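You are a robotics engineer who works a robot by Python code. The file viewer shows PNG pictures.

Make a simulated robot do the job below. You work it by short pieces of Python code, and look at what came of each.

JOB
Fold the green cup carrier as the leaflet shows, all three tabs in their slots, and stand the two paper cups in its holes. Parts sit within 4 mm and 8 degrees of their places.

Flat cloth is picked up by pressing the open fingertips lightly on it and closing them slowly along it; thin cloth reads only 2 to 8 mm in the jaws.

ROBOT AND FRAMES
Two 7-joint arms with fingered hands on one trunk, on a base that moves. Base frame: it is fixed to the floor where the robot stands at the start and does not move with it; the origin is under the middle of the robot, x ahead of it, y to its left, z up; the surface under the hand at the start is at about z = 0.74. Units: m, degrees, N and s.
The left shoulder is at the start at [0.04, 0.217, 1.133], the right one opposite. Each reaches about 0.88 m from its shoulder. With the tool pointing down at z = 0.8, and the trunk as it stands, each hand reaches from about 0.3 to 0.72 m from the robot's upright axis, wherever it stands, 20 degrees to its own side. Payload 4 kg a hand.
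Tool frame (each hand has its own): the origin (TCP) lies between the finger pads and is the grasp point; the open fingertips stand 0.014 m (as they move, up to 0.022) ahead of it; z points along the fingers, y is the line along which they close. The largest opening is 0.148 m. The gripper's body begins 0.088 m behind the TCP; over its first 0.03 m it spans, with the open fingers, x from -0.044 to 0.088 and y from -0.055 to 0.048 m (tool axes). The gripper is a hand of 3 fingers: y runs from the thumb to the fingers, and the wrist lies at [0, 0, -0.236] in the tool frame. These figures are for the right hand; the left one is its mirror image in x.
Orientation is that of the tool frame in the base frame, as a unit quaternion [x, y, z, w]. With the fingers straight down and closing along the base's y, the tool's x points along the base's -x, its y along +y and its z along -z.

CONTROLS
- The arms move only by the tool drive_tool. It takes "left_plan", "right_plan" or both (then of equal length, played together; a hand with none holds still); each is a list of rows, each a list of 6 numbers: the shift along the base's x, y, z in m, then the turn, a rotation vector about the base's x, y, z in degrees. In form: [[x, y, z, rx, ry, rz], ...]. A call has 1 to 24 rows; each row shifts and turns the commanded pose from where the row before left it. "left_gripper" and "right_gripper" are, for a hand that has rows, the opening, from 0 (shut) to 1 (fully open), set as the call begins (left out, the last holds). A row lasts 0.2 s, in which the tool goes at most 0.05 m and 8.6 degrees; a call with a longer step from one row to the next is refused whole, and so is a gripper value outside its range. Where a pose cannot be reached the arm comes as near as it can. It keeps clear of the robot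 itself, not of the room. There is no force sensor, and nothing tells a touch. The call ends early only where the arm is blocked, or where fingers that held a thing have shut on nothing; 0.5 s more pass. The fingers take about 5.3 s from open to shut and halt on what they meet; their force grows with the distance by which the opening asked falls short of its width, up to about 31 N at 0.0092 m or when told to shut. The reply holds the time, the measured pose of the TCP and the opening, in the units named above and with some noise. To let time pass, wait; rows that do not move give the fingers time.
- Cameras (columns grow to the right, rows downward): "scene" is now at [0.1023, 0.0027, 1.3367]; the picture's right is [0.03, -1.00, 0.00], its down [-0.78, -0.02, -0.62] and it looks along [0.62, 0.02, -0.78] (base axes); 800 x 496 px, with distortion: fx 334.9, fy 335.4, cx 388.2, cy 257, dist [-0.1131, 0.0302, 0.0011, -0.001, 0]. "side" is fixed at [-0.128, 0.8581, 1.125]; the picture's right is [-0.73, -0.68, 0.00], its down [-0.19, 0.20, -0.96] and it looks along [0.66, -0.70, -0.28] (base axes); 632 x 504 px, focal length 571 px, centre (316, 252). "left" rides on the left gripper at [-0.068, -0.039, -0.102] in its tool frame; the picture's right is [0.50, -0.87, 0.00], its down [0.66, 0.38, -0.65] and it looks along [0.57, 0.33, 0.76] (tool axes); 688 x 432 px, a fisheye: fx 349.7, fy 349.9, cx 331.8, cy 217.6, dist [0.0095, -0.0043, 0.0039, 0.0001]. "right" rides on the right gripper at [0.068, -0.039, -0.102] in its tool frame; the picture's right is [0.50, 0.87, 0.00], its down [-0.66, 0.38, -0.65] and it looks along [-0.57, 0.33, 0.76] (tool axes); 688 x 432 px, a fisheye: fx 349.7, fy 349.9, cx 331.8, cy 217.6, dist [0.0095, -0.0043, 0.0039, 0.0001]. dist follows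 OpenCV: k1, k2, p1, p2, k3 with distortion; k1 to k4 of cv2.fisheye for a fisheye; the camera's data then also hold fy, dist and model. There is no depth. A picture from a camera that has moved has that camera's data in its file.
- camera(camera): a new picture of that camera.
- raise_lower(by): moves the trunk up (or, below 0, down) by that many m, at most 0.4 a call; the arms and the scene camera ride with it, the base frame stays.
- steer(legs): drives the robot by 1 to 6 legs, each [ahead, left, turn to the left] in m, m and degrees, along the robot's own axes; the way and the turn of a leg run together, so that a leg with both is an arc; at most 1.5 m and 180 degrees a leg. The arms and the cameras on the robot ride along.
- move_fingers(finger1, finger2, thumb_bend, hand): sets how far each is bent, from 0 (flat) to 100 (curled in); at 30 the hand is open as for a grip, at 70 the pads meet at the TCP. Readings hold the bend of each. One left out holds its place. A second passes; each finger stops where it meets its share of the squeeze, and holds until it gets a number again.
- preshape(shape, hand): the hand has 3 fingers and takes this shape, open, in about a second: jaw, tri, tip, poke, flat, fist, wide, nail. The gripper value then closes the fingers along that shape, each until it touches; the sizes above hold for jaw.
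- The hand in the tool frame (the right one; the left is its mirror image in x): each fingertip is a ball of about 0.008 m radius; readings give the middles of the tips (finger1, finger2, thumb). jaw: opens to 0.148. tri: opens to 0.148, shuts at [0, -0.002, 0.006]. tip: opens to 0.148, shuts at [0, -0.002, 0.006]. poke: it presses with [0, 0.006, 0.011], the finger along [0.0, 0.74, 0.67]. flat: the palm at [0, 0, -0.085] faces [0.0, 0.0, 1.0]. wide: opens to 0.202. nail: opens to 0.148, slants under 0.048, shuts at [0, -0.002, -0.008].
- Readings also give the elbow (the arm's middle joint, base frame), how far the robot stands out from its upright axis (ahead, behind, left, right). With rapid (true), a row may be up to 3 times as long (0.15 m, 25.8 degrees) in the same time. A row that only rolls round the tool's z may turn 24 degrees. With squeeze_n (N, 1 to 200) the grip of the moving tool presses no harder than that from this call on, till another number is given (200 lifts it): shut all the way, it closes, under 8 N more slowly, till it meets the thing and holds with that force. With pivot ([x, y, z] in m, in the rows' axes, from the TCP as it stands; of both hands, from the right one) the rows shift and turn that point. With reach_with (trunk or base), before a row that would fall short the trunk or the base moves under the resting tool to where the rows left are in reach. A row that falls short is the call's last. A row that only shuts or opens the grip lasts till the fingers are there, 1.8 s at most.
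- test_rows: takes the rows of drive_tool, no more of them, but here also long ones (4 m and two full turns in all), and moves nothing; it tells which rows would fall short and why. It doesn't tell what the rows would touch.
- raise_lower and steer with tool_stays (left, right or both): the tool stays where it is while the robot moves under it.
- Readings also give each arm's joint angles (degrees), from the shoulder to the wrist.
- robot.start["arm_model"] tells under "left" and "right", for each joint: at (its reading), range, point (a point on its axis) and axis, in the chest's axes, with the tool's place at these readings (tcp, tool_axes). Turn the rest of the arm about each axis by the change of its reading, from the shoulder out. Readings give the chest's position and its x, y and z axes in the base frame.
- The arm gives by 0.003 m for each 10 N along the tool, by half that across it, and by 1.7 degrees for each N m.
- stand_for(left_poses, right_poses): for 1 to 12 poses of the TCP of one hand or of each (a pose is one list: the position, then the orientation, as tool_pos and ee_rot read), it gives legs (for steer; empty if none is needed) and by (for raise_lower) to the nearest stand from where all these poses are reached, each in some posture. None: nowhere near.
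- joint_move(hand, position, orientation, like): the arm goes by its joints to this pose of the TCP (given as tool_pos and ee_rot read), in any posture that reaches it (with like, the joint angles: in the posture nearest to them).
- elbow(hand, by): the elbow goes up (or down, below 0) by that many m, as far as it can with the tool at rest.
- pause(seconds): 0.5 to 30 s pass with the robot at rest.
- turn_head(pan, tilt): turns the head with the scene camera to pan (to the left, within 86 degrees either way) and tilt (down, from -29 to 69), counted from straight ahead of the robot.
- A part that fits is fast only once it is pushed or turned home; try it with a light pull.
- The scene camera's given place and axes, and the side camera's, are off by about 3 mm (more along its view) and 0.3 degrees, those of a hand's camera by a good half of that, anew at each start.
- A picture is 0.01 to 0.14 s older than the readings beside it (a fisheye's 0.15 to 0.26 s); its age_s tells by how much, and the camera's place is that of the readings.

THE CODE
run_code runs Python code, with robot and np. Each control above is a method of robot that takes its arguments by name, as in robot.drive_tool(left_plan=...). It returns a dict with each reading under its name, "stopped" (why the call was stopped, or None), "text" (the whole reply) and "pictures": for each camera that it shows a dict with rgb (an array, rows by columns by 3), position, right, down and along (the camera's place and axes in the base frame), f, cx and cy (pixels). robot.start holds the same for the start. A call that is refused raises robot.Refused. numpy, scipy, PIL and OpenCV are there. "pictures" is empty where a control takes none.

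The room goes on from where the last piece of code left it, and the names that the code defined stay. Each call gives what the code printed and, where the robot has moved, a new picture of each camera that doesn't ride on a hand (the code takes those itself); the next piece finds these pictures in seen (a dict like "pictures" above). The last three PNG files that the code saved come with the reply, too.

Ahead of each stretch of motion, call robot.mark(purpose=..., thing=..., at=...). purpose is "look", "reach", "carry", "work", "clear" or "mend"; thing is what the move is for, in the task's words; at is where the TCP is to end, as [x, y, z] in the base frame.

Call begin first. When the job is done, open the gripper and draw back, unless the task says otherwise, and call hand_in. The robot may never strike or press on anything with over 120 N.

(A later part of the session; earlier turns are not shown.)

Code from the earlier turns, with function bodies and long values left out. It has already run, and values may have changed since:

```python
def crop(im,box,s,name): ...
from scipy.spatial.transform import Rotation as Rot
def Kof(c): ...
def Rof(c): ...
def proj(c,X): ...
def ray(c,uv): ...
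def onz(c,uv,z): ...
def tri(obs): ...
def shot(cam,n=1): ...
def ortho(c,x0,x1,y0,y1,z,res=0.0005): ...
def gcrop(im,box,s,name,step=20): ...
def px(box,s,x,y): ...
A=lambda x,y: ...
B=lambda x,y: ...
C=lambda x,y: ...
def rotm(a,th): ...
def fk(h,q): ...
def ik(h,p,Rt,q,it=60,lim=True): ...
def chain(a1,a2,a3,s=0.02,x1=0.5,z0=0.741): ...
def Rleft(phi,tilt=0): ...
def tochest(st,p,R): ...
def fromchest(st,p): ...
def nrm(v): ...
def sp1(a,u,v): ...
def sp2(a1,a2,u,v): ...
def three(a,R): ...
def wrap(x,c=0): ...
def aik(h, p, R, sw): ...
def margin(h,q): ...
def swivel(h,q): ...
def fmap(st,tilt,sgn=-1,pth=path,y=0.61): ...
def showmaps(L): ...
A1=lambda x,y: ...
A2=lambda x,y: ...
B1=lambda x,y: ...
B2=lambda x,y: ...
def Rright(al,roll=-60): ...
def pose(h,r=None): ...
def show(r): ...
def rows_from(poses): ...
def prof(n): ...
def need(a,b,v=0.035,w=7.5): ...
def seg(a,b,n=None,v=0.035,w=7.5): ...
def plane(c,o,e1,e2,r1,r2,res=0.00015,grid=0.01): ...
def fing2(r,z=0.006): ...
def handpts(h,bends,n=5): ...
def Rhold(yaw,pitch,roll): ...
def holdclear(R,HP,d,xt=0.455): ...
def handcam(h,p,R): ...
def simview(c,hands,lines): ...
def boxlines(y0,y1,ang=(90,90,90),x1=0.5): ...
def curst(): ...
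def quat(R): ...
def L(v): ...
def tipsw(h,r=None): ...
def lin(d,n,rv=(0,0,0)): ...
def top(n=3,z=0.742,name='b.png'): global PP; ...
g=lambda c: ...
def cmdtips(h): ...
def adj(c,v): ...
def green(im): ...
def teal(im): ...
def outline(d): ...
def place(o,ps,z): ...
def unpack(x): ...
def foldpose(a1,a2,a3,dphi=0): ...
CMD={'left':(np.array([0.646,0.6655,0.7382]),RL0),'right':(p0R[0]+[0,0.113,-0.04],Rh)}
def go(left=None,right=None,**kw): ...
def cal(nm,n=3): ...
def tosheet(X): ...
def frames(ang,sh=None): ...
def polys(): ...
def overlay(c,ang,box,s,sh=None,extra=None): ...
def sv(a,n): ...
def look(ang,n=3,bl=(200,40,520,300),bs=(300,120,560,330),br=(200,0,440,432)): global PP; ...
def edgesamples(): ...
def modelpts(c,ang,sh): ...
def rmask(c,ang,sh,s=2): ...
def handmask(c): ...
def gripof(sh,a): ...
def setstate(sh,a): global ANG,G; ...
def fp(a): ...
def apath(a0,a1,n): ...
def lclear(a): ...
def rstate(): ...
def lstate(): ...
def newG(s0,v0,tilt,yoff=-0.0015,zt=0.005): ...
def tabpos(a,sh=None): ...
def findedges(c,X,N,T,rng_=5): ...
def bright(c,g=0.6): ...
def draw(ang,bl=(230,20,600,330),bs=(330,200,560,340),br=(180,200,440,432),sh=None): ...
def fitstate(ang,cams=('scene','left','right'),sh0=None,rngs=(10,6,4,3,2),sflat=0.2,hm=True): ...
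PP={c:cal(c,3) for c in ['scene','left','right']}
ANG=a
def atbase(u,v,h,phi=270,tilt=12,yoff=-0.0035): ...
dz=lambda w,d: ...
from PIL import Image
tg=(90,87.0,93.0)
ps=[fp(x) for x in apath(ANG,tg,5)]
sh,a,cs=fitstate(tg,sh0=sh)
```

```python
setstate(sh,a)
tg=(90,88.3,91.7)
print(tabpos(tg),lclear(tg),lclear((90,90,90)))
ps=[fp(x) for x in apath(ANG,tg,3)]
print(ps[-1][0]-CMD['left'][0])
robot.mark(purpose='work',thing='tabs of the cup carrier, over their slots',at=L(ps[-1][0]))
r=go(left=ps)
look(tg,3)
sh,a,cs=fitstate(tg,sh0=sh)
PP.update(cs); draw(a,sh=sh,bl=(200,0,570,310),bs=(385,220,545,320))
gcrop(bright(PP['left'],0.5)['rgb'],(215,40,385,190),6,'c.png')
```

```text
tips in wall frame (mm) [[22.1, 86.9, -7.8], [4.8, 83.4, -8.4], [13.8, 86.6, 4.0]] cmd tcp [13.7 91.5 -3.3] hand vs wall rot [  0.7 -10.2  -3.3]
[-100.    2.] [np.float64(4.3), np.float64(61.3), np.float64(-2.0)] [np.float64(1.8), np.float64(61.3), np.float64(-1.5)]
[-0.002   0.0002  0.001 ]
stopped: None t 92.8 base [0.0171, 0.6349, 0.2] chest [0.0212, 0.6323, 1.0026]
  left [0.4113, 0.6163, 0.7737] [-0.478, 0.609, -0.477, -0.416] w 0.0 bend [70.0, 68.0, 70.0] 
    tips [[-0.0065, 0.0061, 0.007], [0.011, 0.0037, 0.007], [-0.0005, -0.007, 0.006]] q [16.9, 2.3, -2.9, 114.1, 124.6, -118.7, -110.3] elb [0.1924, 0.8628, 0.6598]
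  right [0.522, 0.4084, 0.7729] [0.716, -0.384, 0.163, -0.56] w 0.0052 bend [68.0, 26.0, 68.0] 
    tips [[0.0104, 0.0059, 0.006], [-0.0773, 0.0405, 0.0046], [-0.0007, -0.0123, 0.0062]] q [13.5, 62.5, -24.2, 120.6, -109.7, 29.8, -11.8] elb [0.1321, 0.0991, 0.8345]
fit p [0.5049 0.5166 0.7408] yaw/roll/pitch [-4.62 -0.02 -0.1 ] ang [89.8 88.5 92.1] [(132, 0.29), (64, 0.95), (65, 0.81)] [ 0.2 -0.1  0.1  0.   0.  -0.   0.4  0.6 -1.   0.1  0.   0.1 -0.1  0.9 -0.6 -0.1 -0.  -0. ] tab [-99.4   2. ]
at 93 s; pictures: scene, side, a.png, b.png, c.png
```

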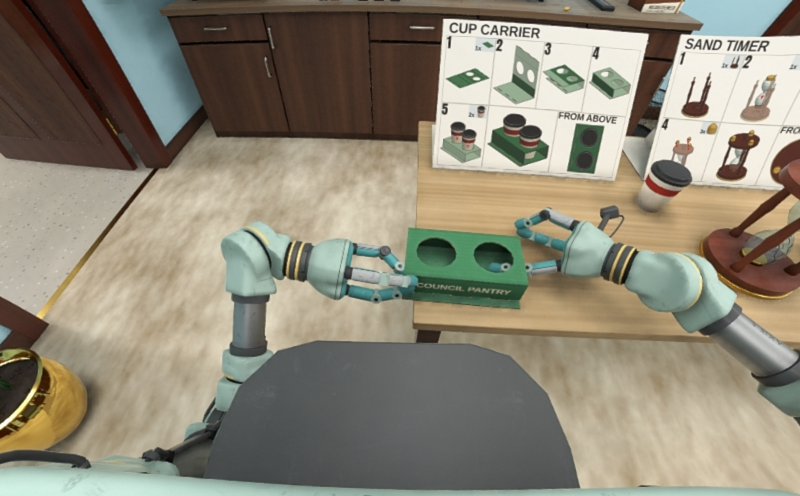

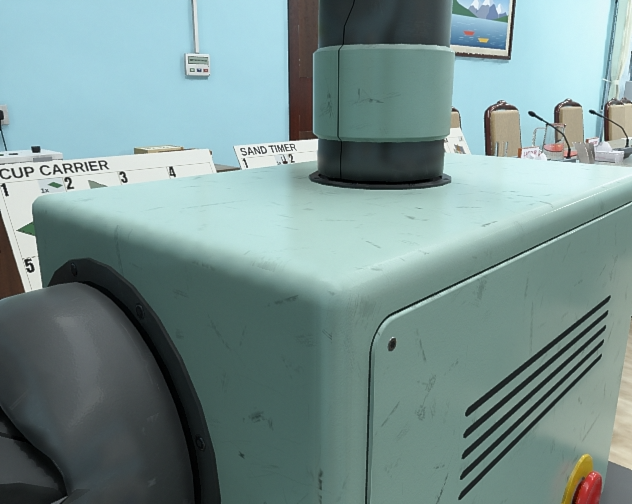

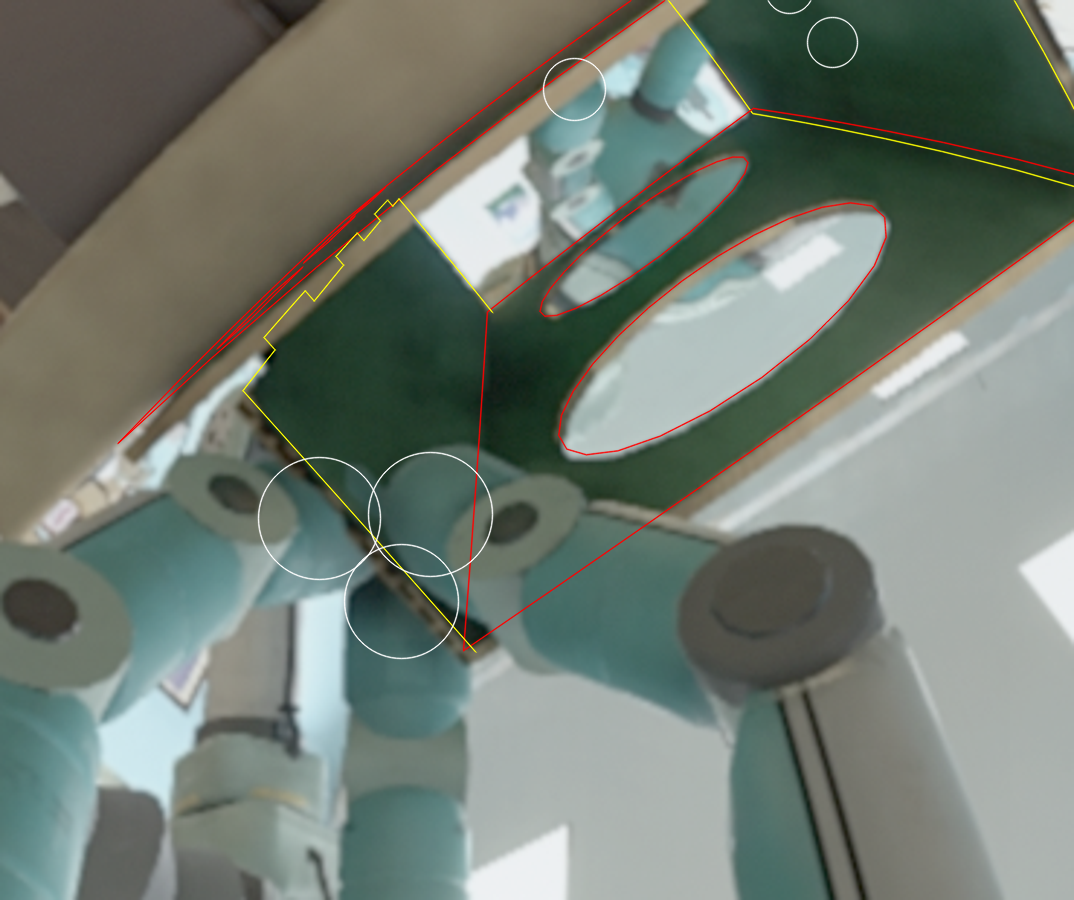

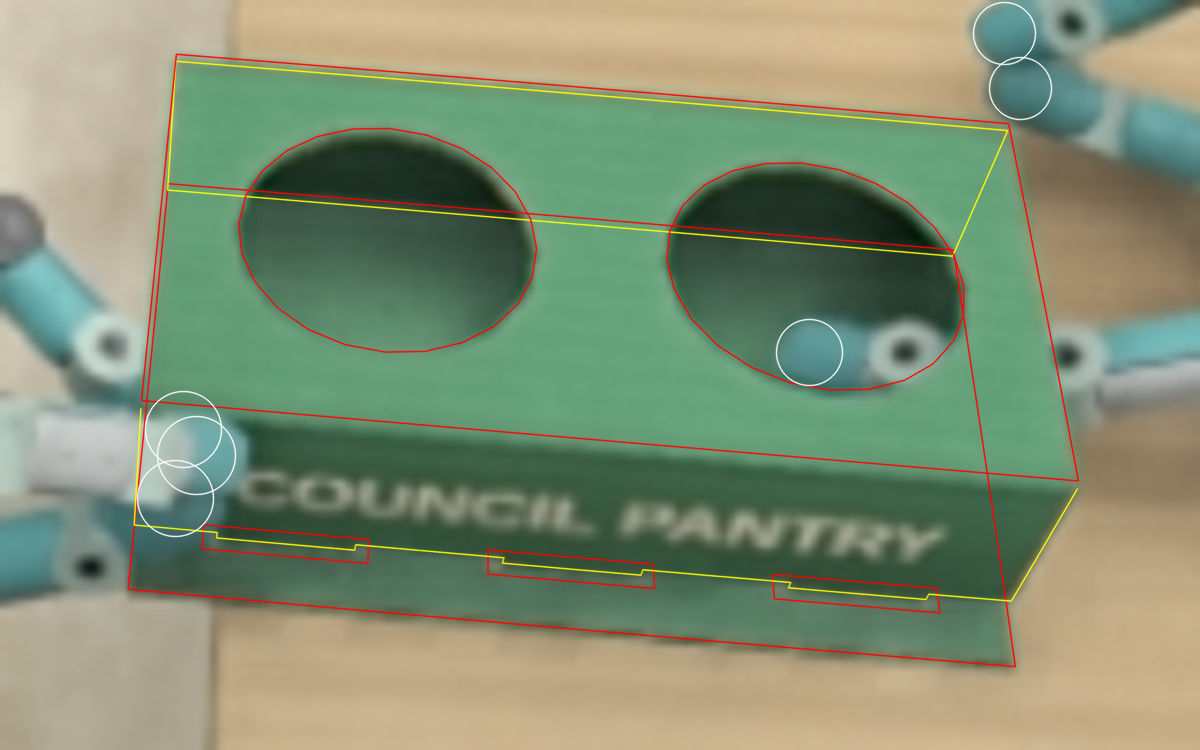

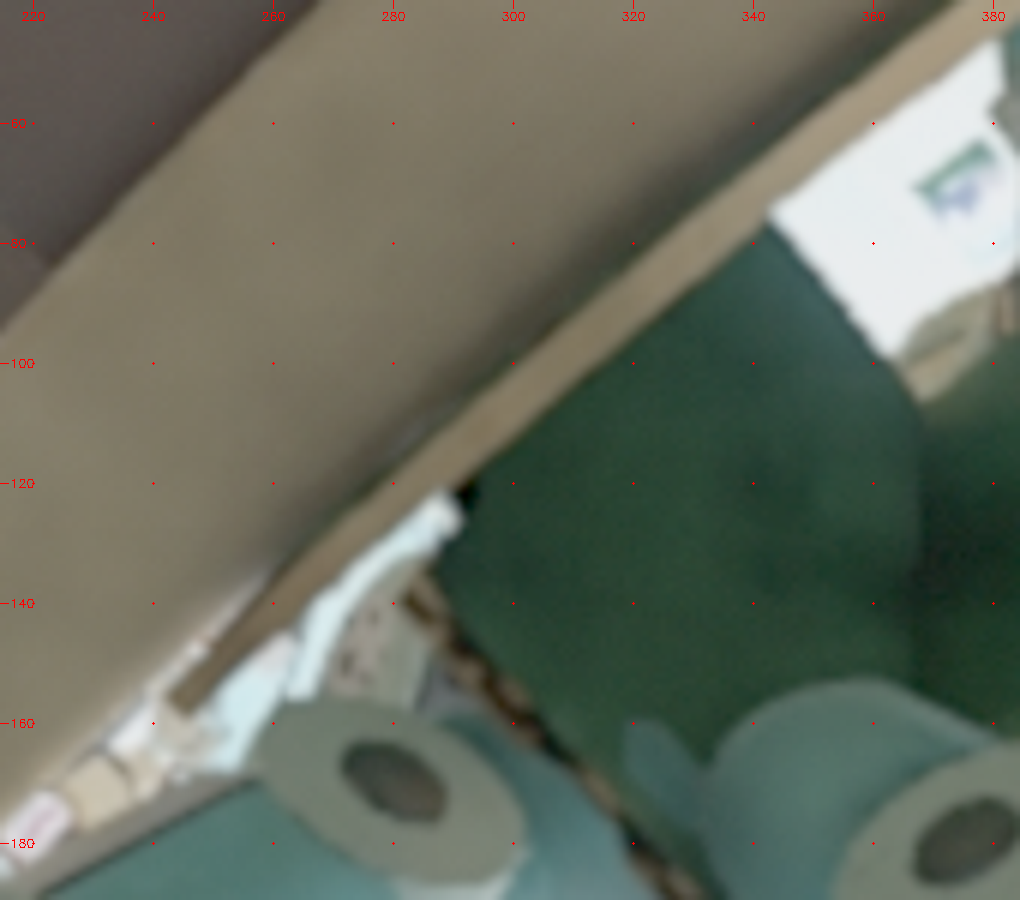

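```python
setstate(sh,a)
seat=fp((90,90,90)); print(seat[0]-CMD['left'][0],CMD['left'][0])
ps=seg(CMD['left'],dz(seat,-0.0028),n=4)[1:]
robot.mark(purpose='work',thing='tabs of the cup carrier, pressed into their slots',at=L(ps[-1][0]))
r=go(left=ps)
look((90,90,90),3)
sh,a,cs=fitstate((90,90,90),sh0=sh)
PP.update(cs); draw(a,sh=sh,bl=(200,0,570,310),bs=(385,220,545,320))
gcrop(bright(PP['left'],0.5)['rgb'],(215,40,385,190),6,'c.png'); print(CMD['left'][0])
```

```text
tips in wall frame (mm) [[23.9, 86.3, -6.4], [6.6, 82.8, -7.1], [15.6, 86.0, 5.4]] cmd tcp [13.6 91.5 -3.2] hand vs wall rot [ 0.7 -9.9 -3.3]
[-0.0004  0.     -0.0029] [0.4098 0.6161 0.7753]
stopped: None t 93.7 base [0.0171, 0.6349, 0.2] chest [0.0209, 0.6325, 1.0026]
  left [0.4099, 0.6164, 0.772] [-0.479, 0.608, -0.474, -0.42] w 0.0 bend [70.0, 68.0, 70.0] 
    tips [[-0.0065, 0.0061, 0.007], [0.011, 0.0037, 0.007], [-0.0005, -0.007, 0.006]] q [16.6, 2.3, -3.0, 113.8, 124.6, -118.5, -110.4] elb [0.1899, 0.8651, 0.6615]
  right [0.5219, 0.4084, 0.773] [0.716, -0.385, 0.164, -0.559] w 0.0052 bend [68.0, 26.0, 68.0] 
    tips [[0.0104, 0.0059, 0.006], [-0.0773, 0.0405, 0.0046], [-0.0007, -0.0123, 0.0062]] q [13.5, 62.5, -24.2, 120.6, -109.7, 29.7, -11.9] elb [0.1321, 0.0991, 0.8345]
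fit p [0.5045 0.5167 0.7408] yaw/roll/pitch [-4.54  0.03 -0.12] ang [91.6 87.9 91.3] [(131, 0.32), (68, 0.98), (64, 0.88)] [ 0.2  0.1  0.  -0.   0.   0.   0.6 -0.2 -1.3  0.1  0.1  0.1 -0.2  1.1 -0.4 -0.2  0.  -0.1] tab [-100.6   -0.1]
[0.4094 0.6161 0.7696]
at 94 s; pictures: scene, side, a.png, b.png, c.png
```

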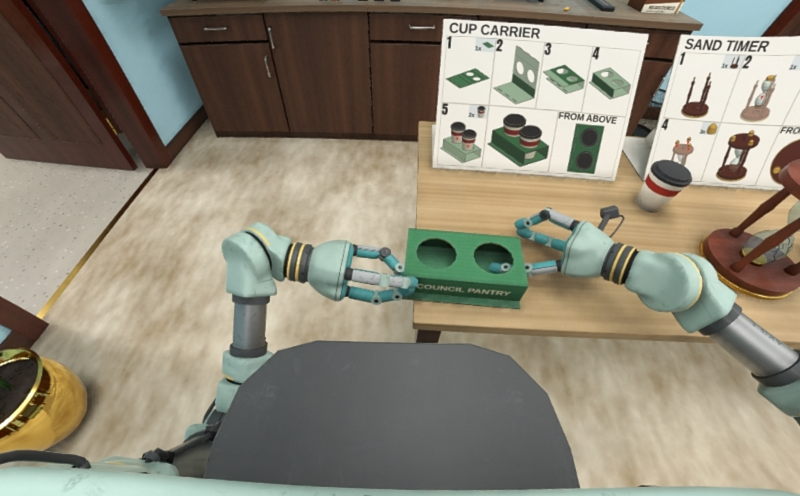

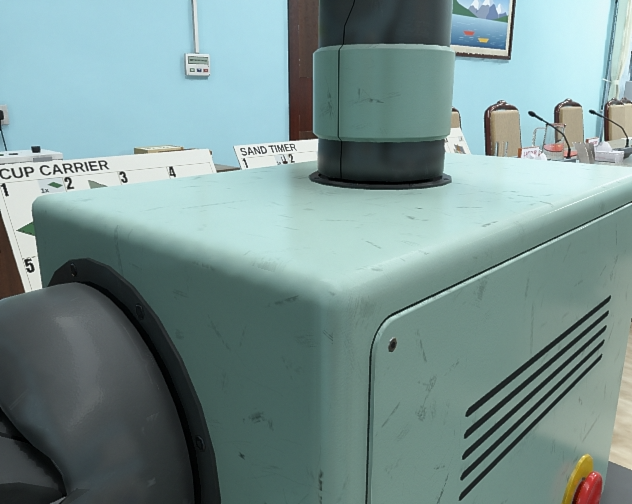

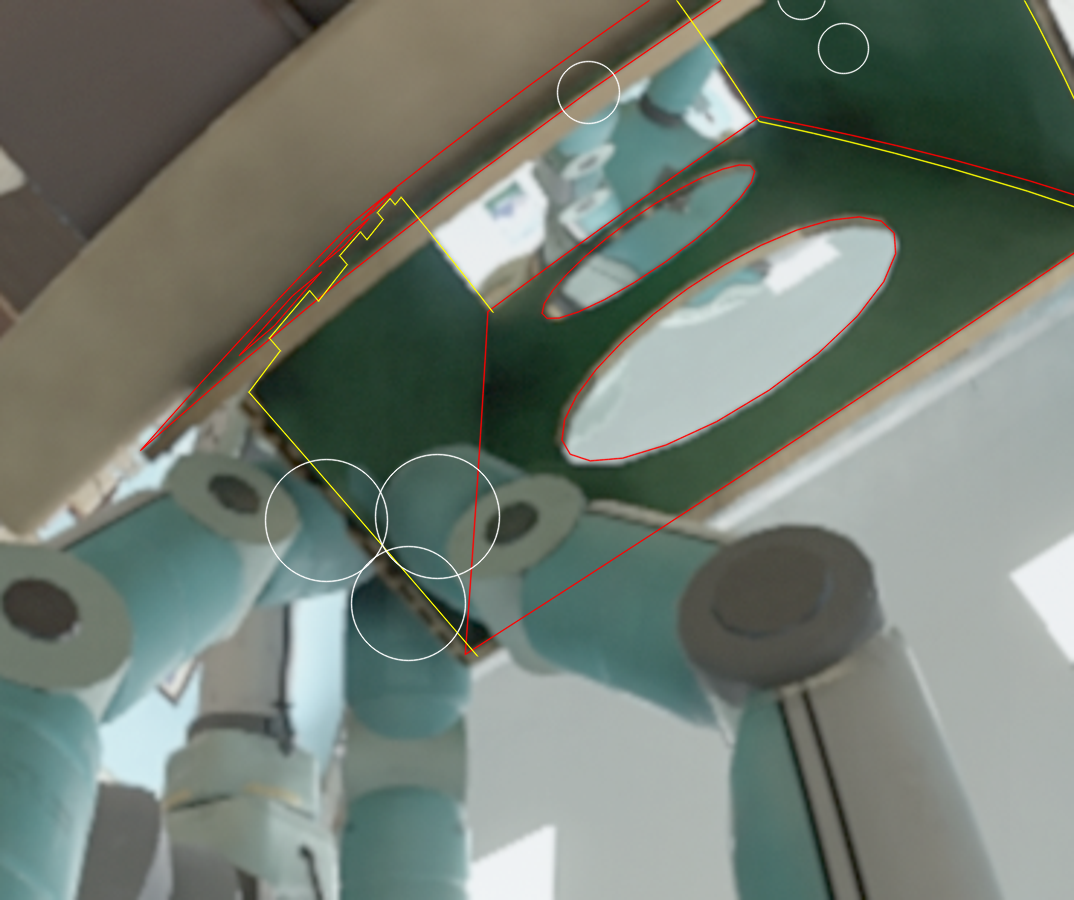

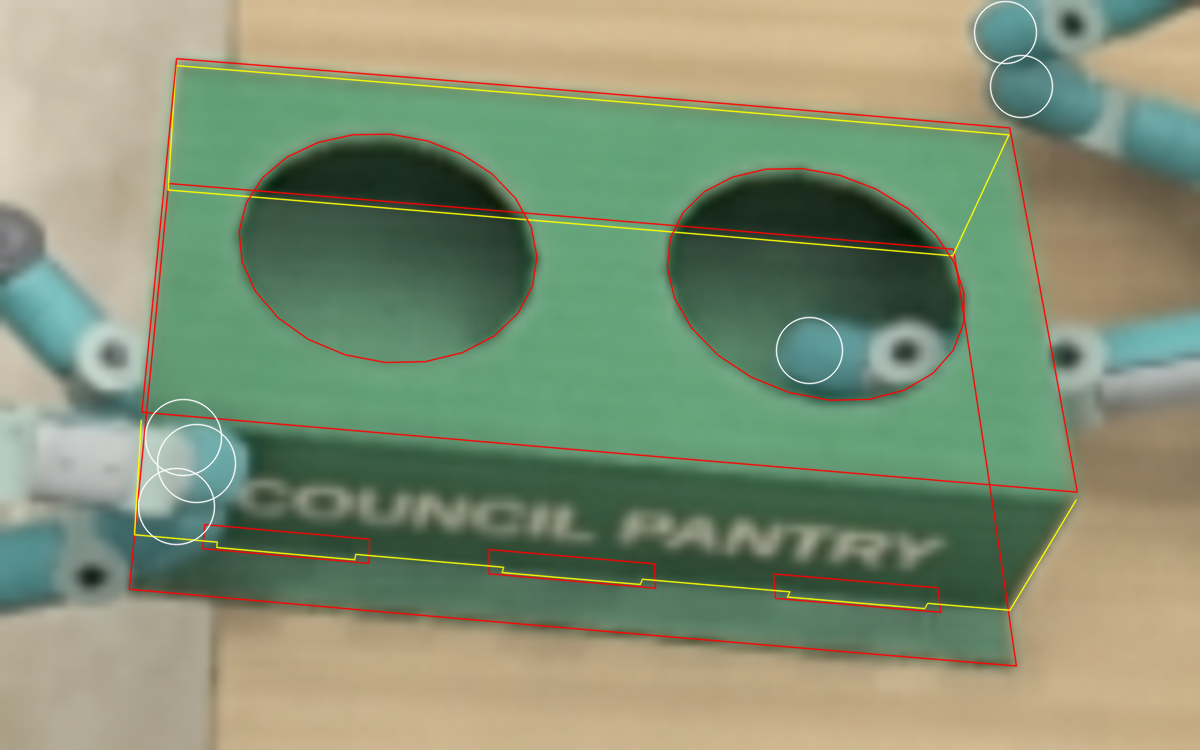

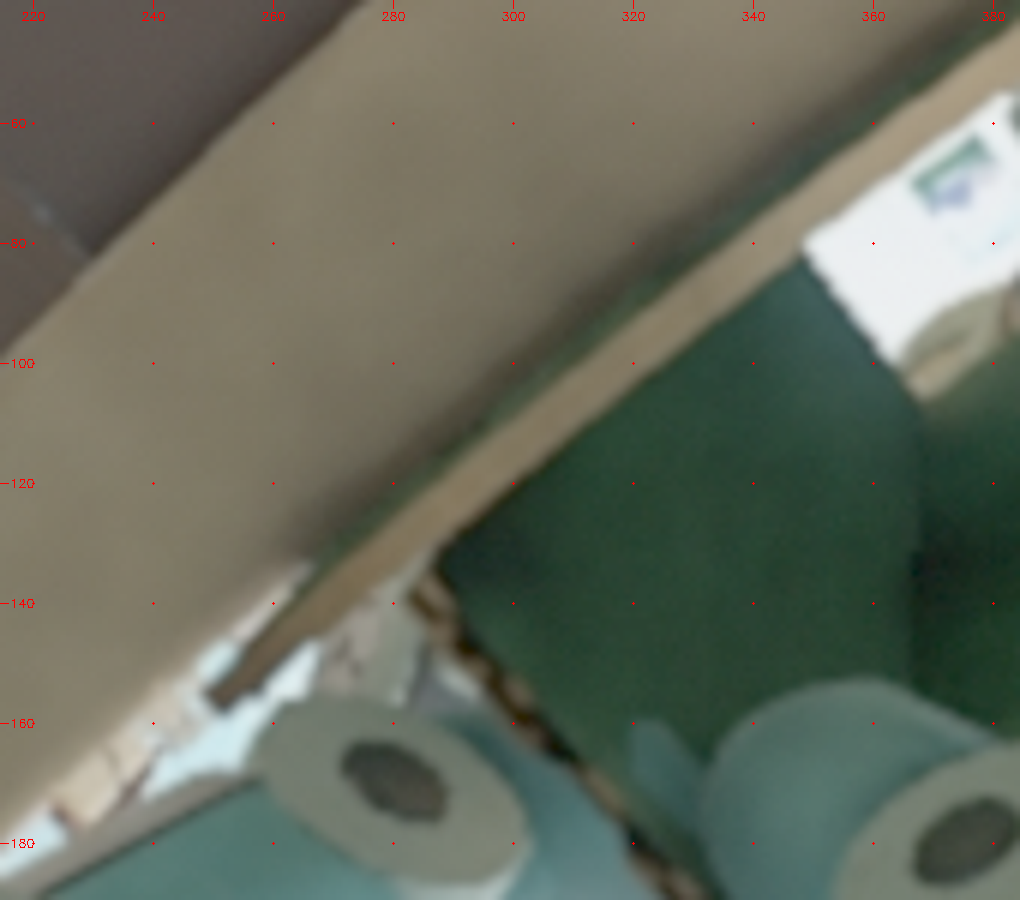

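```python
c=cal('left',8)
gcrop(bright(c,0.5)['rgb'],(240,100,330,175),12,'a.png')
c2=cal('right',8)
gcrop(bright(c2,0.6)['rgb'],(230,250,400,432),5,'b.png')
c3=cal('scene',8)
gcrop(bright(c3,0.8)['rgb'],(395,265,535,315),9,'c.png')
print(tipsw('left'), c['position'])
PP.update(left=c,right=c2,scene=c3)
sh,a,cs=fitstate(a,sh0=sh)
```

```text
[[0.4047 0.6113 0.7633]
 [0.4038 0.6079 0.7806]
 [0.4165 0.61   0.7715]] [0.4639 0.724  0.7337]
fit p [0.5045 0.5167 0.7409] yaw/roll/pitch [-4.55  0.03 -0.09] ang [91.5 88.  91.1] [(131, 0.32), (67, 1.0), (63, 0.89)] [ 0.2  0.1  0.  -0.   0.   0.   0.7 -0.2 -1.4  0.1  0.1  0.1 -0.2  1.  -0.4 -0.2  0.  -0.1] tab [-100.7   -0.1]
at 94 s; pictures: a.png, b.png, c.png
```

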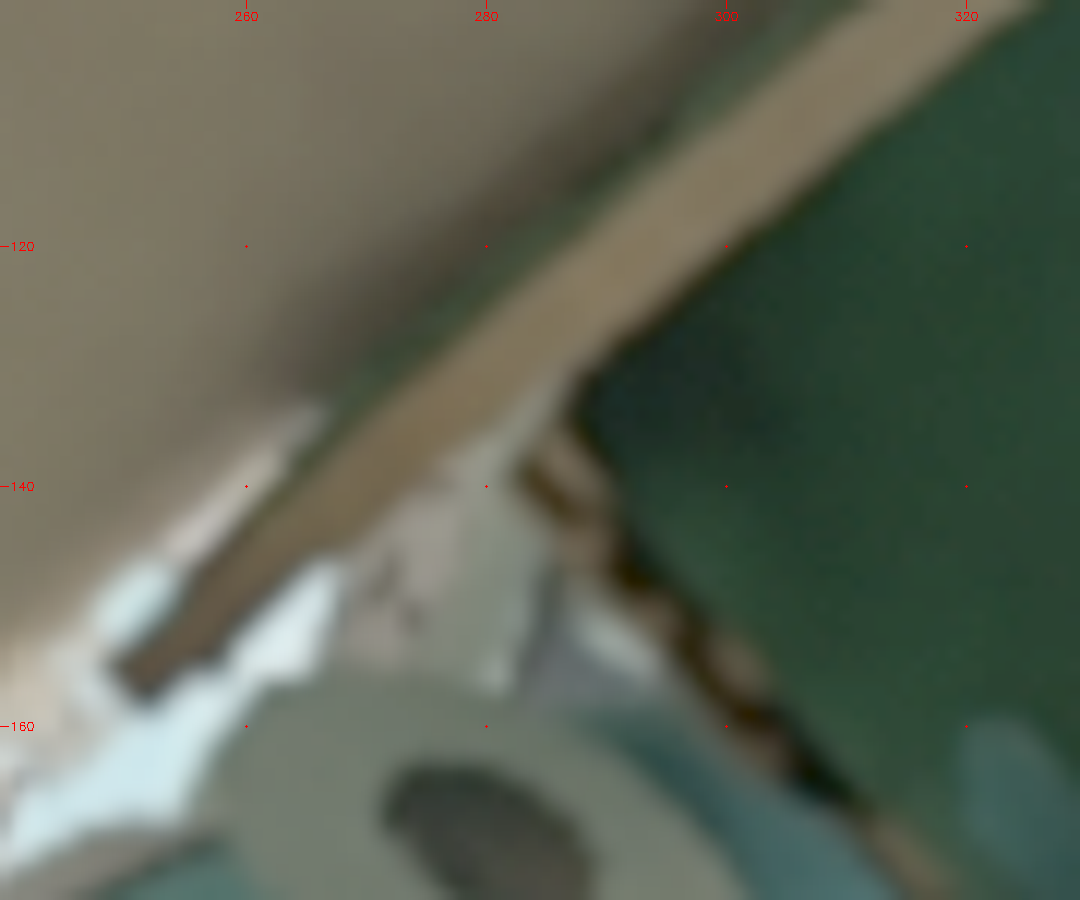

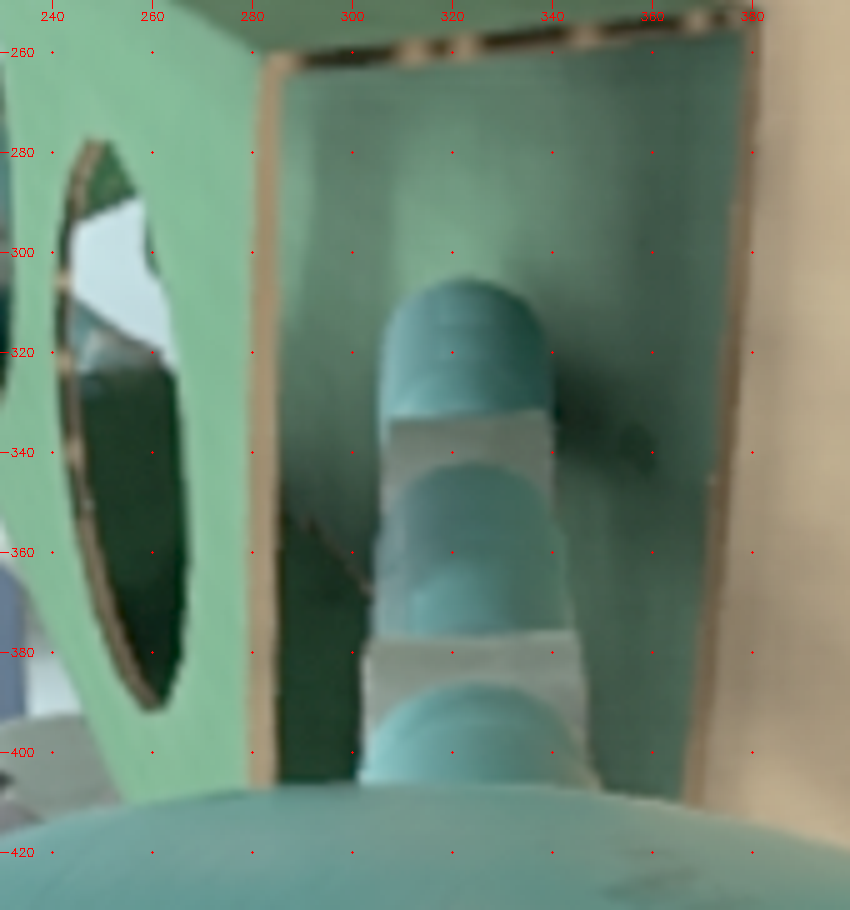

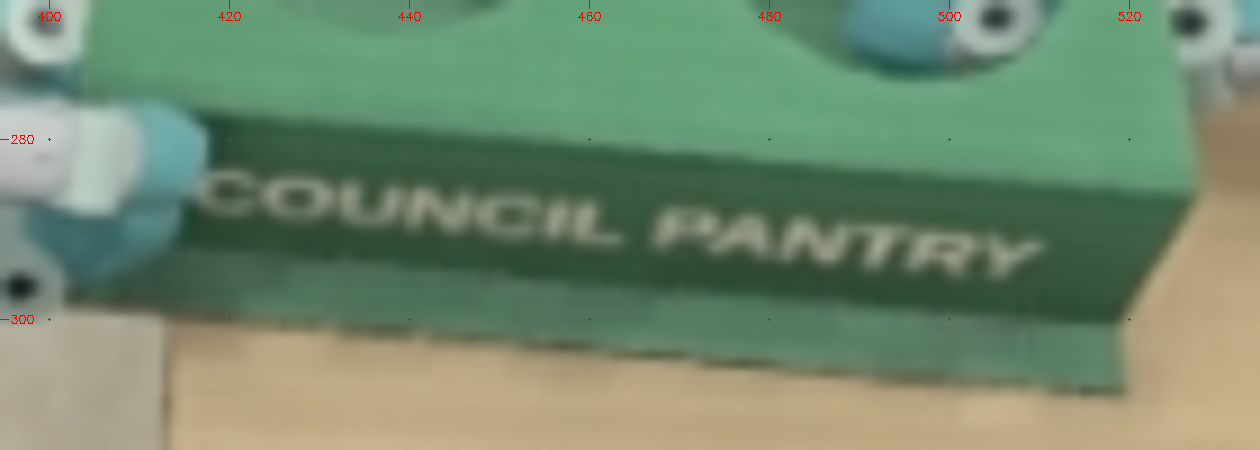

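```python
p0,R0=CMD['left']
tg=(p0+[0.0005,0,-0.0026],R0)
ps=seg(CMD['left'],tg,n=2)[1:]
robot.mark(purpose='work',thing='tabs of the cup carrier, pressed home in their slots',at=L(ps[-1][0]))
r=go(left=ps)
look((90,90,90),5)
sh,a,cs=fitstate((90,90,90),sh0=sh)
gcrop(bright(PP['left'],0.5)['rgb'],(240,100,330,175),12,'a.png')
gcrop(bright(PP['right'],0.6)['rgb'],(230,250,400,432),5,'b.png')
gcrop(bright(PP['scene'],0.8)['rgb'],(395,265,535,315),9,'c.png'); print(CMD['left'][0])
```

```text
stopped: None t 94.3 base [0.0171, 0.6349, 0.2] chest [0.0191, 0.6318, 1.0023]
  left [0.4105, 0.6162, 0.771] [-0.479, 0.606, -0.476, -0.421] w 0.0 bend [70.0, 68.0, 70.0] 
    tips [[-0.0057, 0.0067, 0.0072], [0.011, 0.0037, 0.007], [-0.0005, -0.007, 0.006]] q [16.5, 2.3, -2.9, 113.5, 124.8, -118.4, -110.8] elb [0.1893, 0.864, 0.662]
  right [0.5218, 0.4083, 0.773] [0.715, -0.384, 0.164, -0.56] w 0.0052 bend [68.0, 26.0, 68.0] 
    tips [[0.0104, 0.0059, 0.006], [-0.0773, 0.0405, 0.0046], [-0.0007, -0.0123, 0.0062]] q [13.5, 62.4, -24.2, 120.5, -109.9, 29.7, -11.8] elb [0.1321, 0.0991, 0.8345]
fit p [0.5051 0.5167 0.7411] yaw/roll/pitch [-4.66  0.05 -0.05] ang [91.9 88.4 91.8] [(132, 0.31), (58, 0.82), (69, 0.89)] [ 0.2 -0.2  0.1  0.   0.   0.  -0.8 -0.3 -0.9  0.1 -0.  -0.  -0.3  0.8 -0.3 -0.1 -0.  -0.1] tab [-99.8  -1.4]
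[0.4099 0.6161 0.767 ]
at 94 s; pictures: scene, side, a.png, b.png, c.png
```

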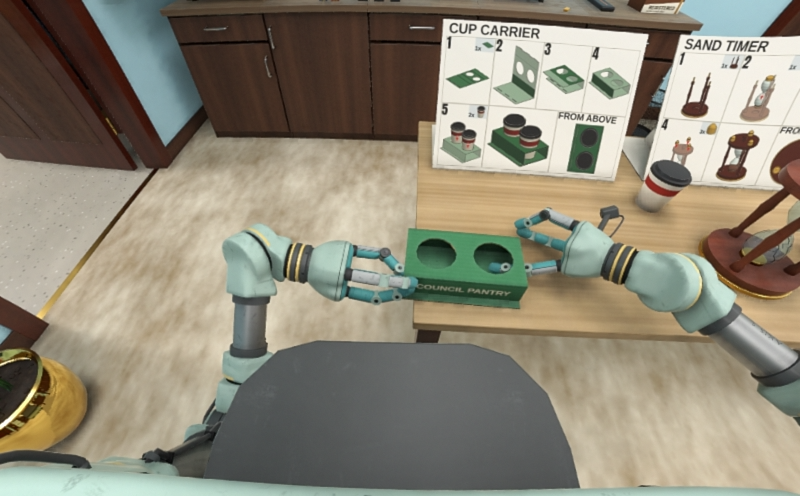

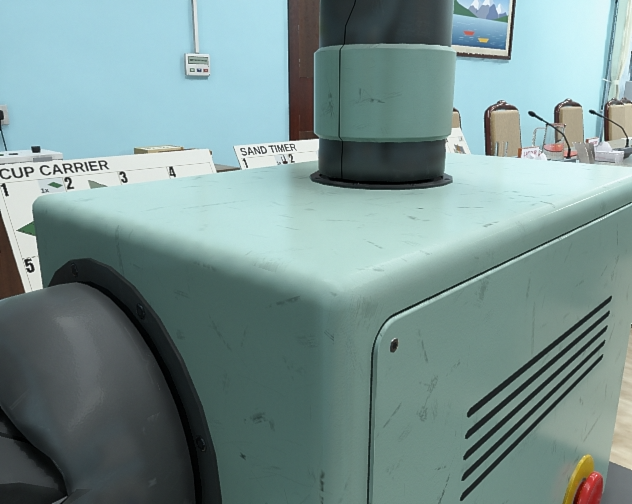

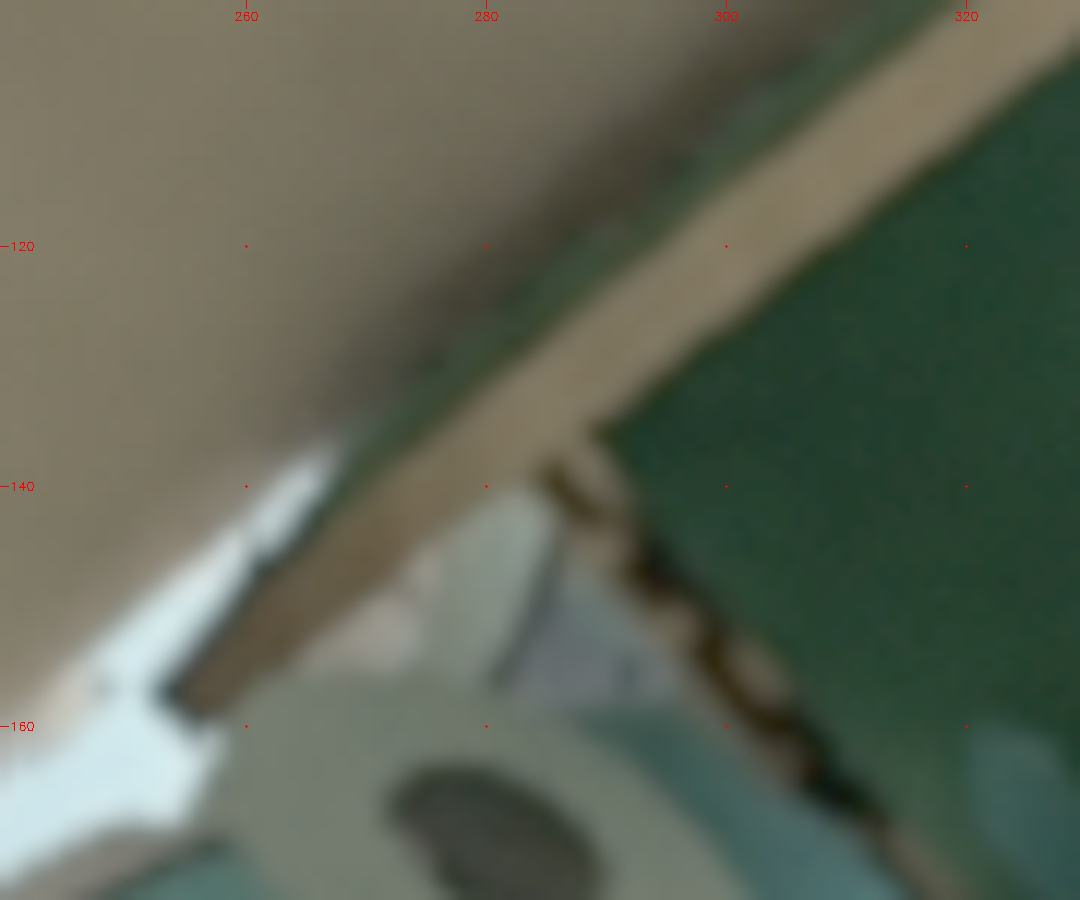

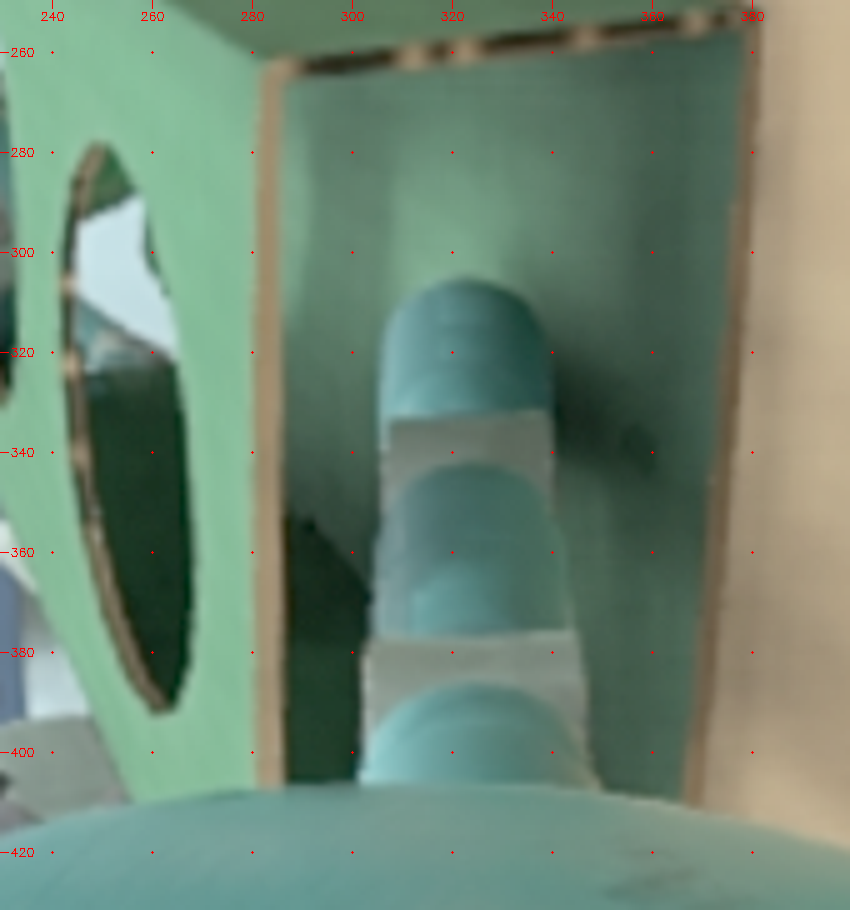

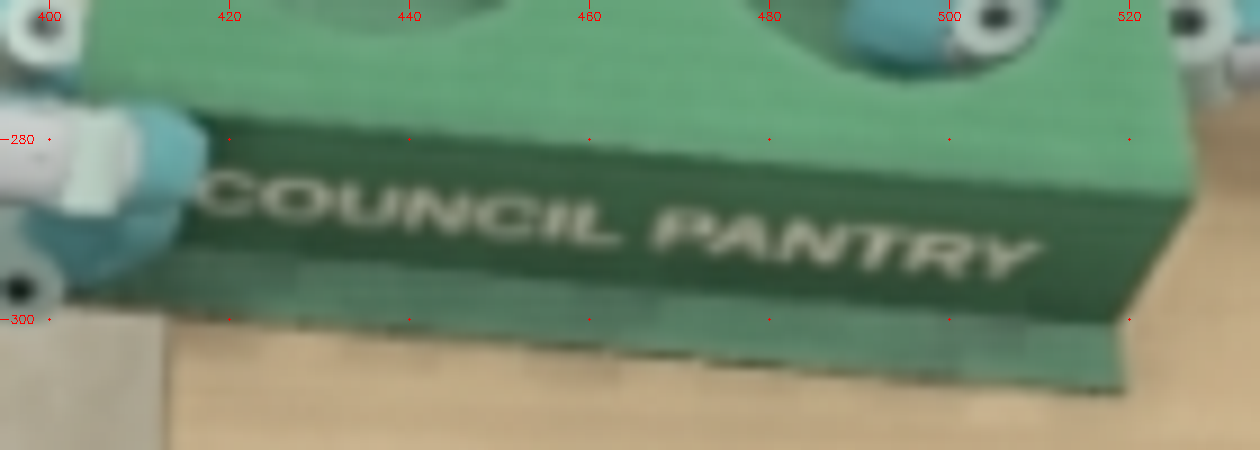

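```python
tg=dz(CMD['left'],0.0033)
robot.mark(purpose='clear',thing='tab wall of the cup carrier',at=L(tg[0]))
r=go(left=[tg])
r=robot.move_fingers(finger1=69,finger2=66,thumb_bend=65,hand='left'); show(r)
look((90,90,90),5)
sh,a,cs=fitstate((90,90,90),sh0=sh)
PP.update(cs); draw(a,sh=sh,bl=(200,0,570,310),bs=(385,220,545,320))
gcrop(bright(PP['left'],0.5)['rgb'],(240,100,330,175),12,'c.png')
```

```text
stopped: None t 94.8 base [0.0171, 0.6349, 0.2] chest [0.0192, 0.6317, 1.0022]
  left [0.4106, 0.6162, 0.7712] [-0.479, 0.606, -0.475, -0.42] w 0.0 bend [70.0, 68.0, 70.0] 
    tips [[-0.0055, 0.0057, 0.0066], [0.011, 0.0037, 0.007], [-0.0005, -0.007, 0.006]] q [16.6, 2.4, -3.0, 113.6, 124.8, -118.4, -110.6] elb [0.1906, 0.8623, 0.6648]
  right [0.5219, 0.4083, 0.7729] [0.715, -0.384, 0.164, -0.56] w 0.0052 bend [68.0, 26.0, 68.0] 
    tips [[0.0104, 0.0059, 0.006], [-0.0769, 0.0397, 0.0042], [-0.0007, -0.0123, 0.0062]] q [13.5, 62.4, -24.2, 120.5, -109.8, 29.8, -11.8] elb [0.1321, 0.0991, 0.8345]
stopped: None t 96.2 base [0.0171, 0.6349, 0.2] chest [0.0194, 0.6319, 1.0023]
  left [0.409, 0.616, 0.7699] [-0.48, 0.607, -0.474, -0.42] w 0.0074 bend [69.0, 67.0, 65.0] 
    tips [[-0.0065, 0.005, 0.0073], [0.0127, 0.0041, 0.0075], [0.0006, -0.0163, 0.0054]] q [16.6, 2.6, -3.0, 113.6, 124.7, -118.5, -110.5] elb [0.1892, 0.866, 0.6617]
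  right [0.522, 0.4084, 0.773] [0.715, -0.384, 0.164, -0.56] w 0.0052 bend [68.0, 26.0, 68.0] 
    tips [[0.0104, 0.0059, 0.006], [-0.0769, 0.0397, 0.0042], [-0.0007, -0.0123, 0.0062]] q [13.5, 62.4, -24.2, 120.5, -109.8, 29.7, -11.8] elb [0.1321, 0.0991, 0.8345]
fit p [0.5057 0.5165 0.7413] yaw/roll/pitch [-5.21  0.08  0.01] ang [92.  88.1 91.4] [(129, 0.33), (56, 0.79), (63, 0.91)] [ 0.  -0.1  0.1  0.   0.   0.  -0.5 -0.7 -0.4  0.1  0.1 -0.  -0.4  0.9  0.  -0.1 -0.1 -0. ] tab [-100.3   -1.3]
at 96 s; pictures: scene, side, a.png, b.png, c.png
```

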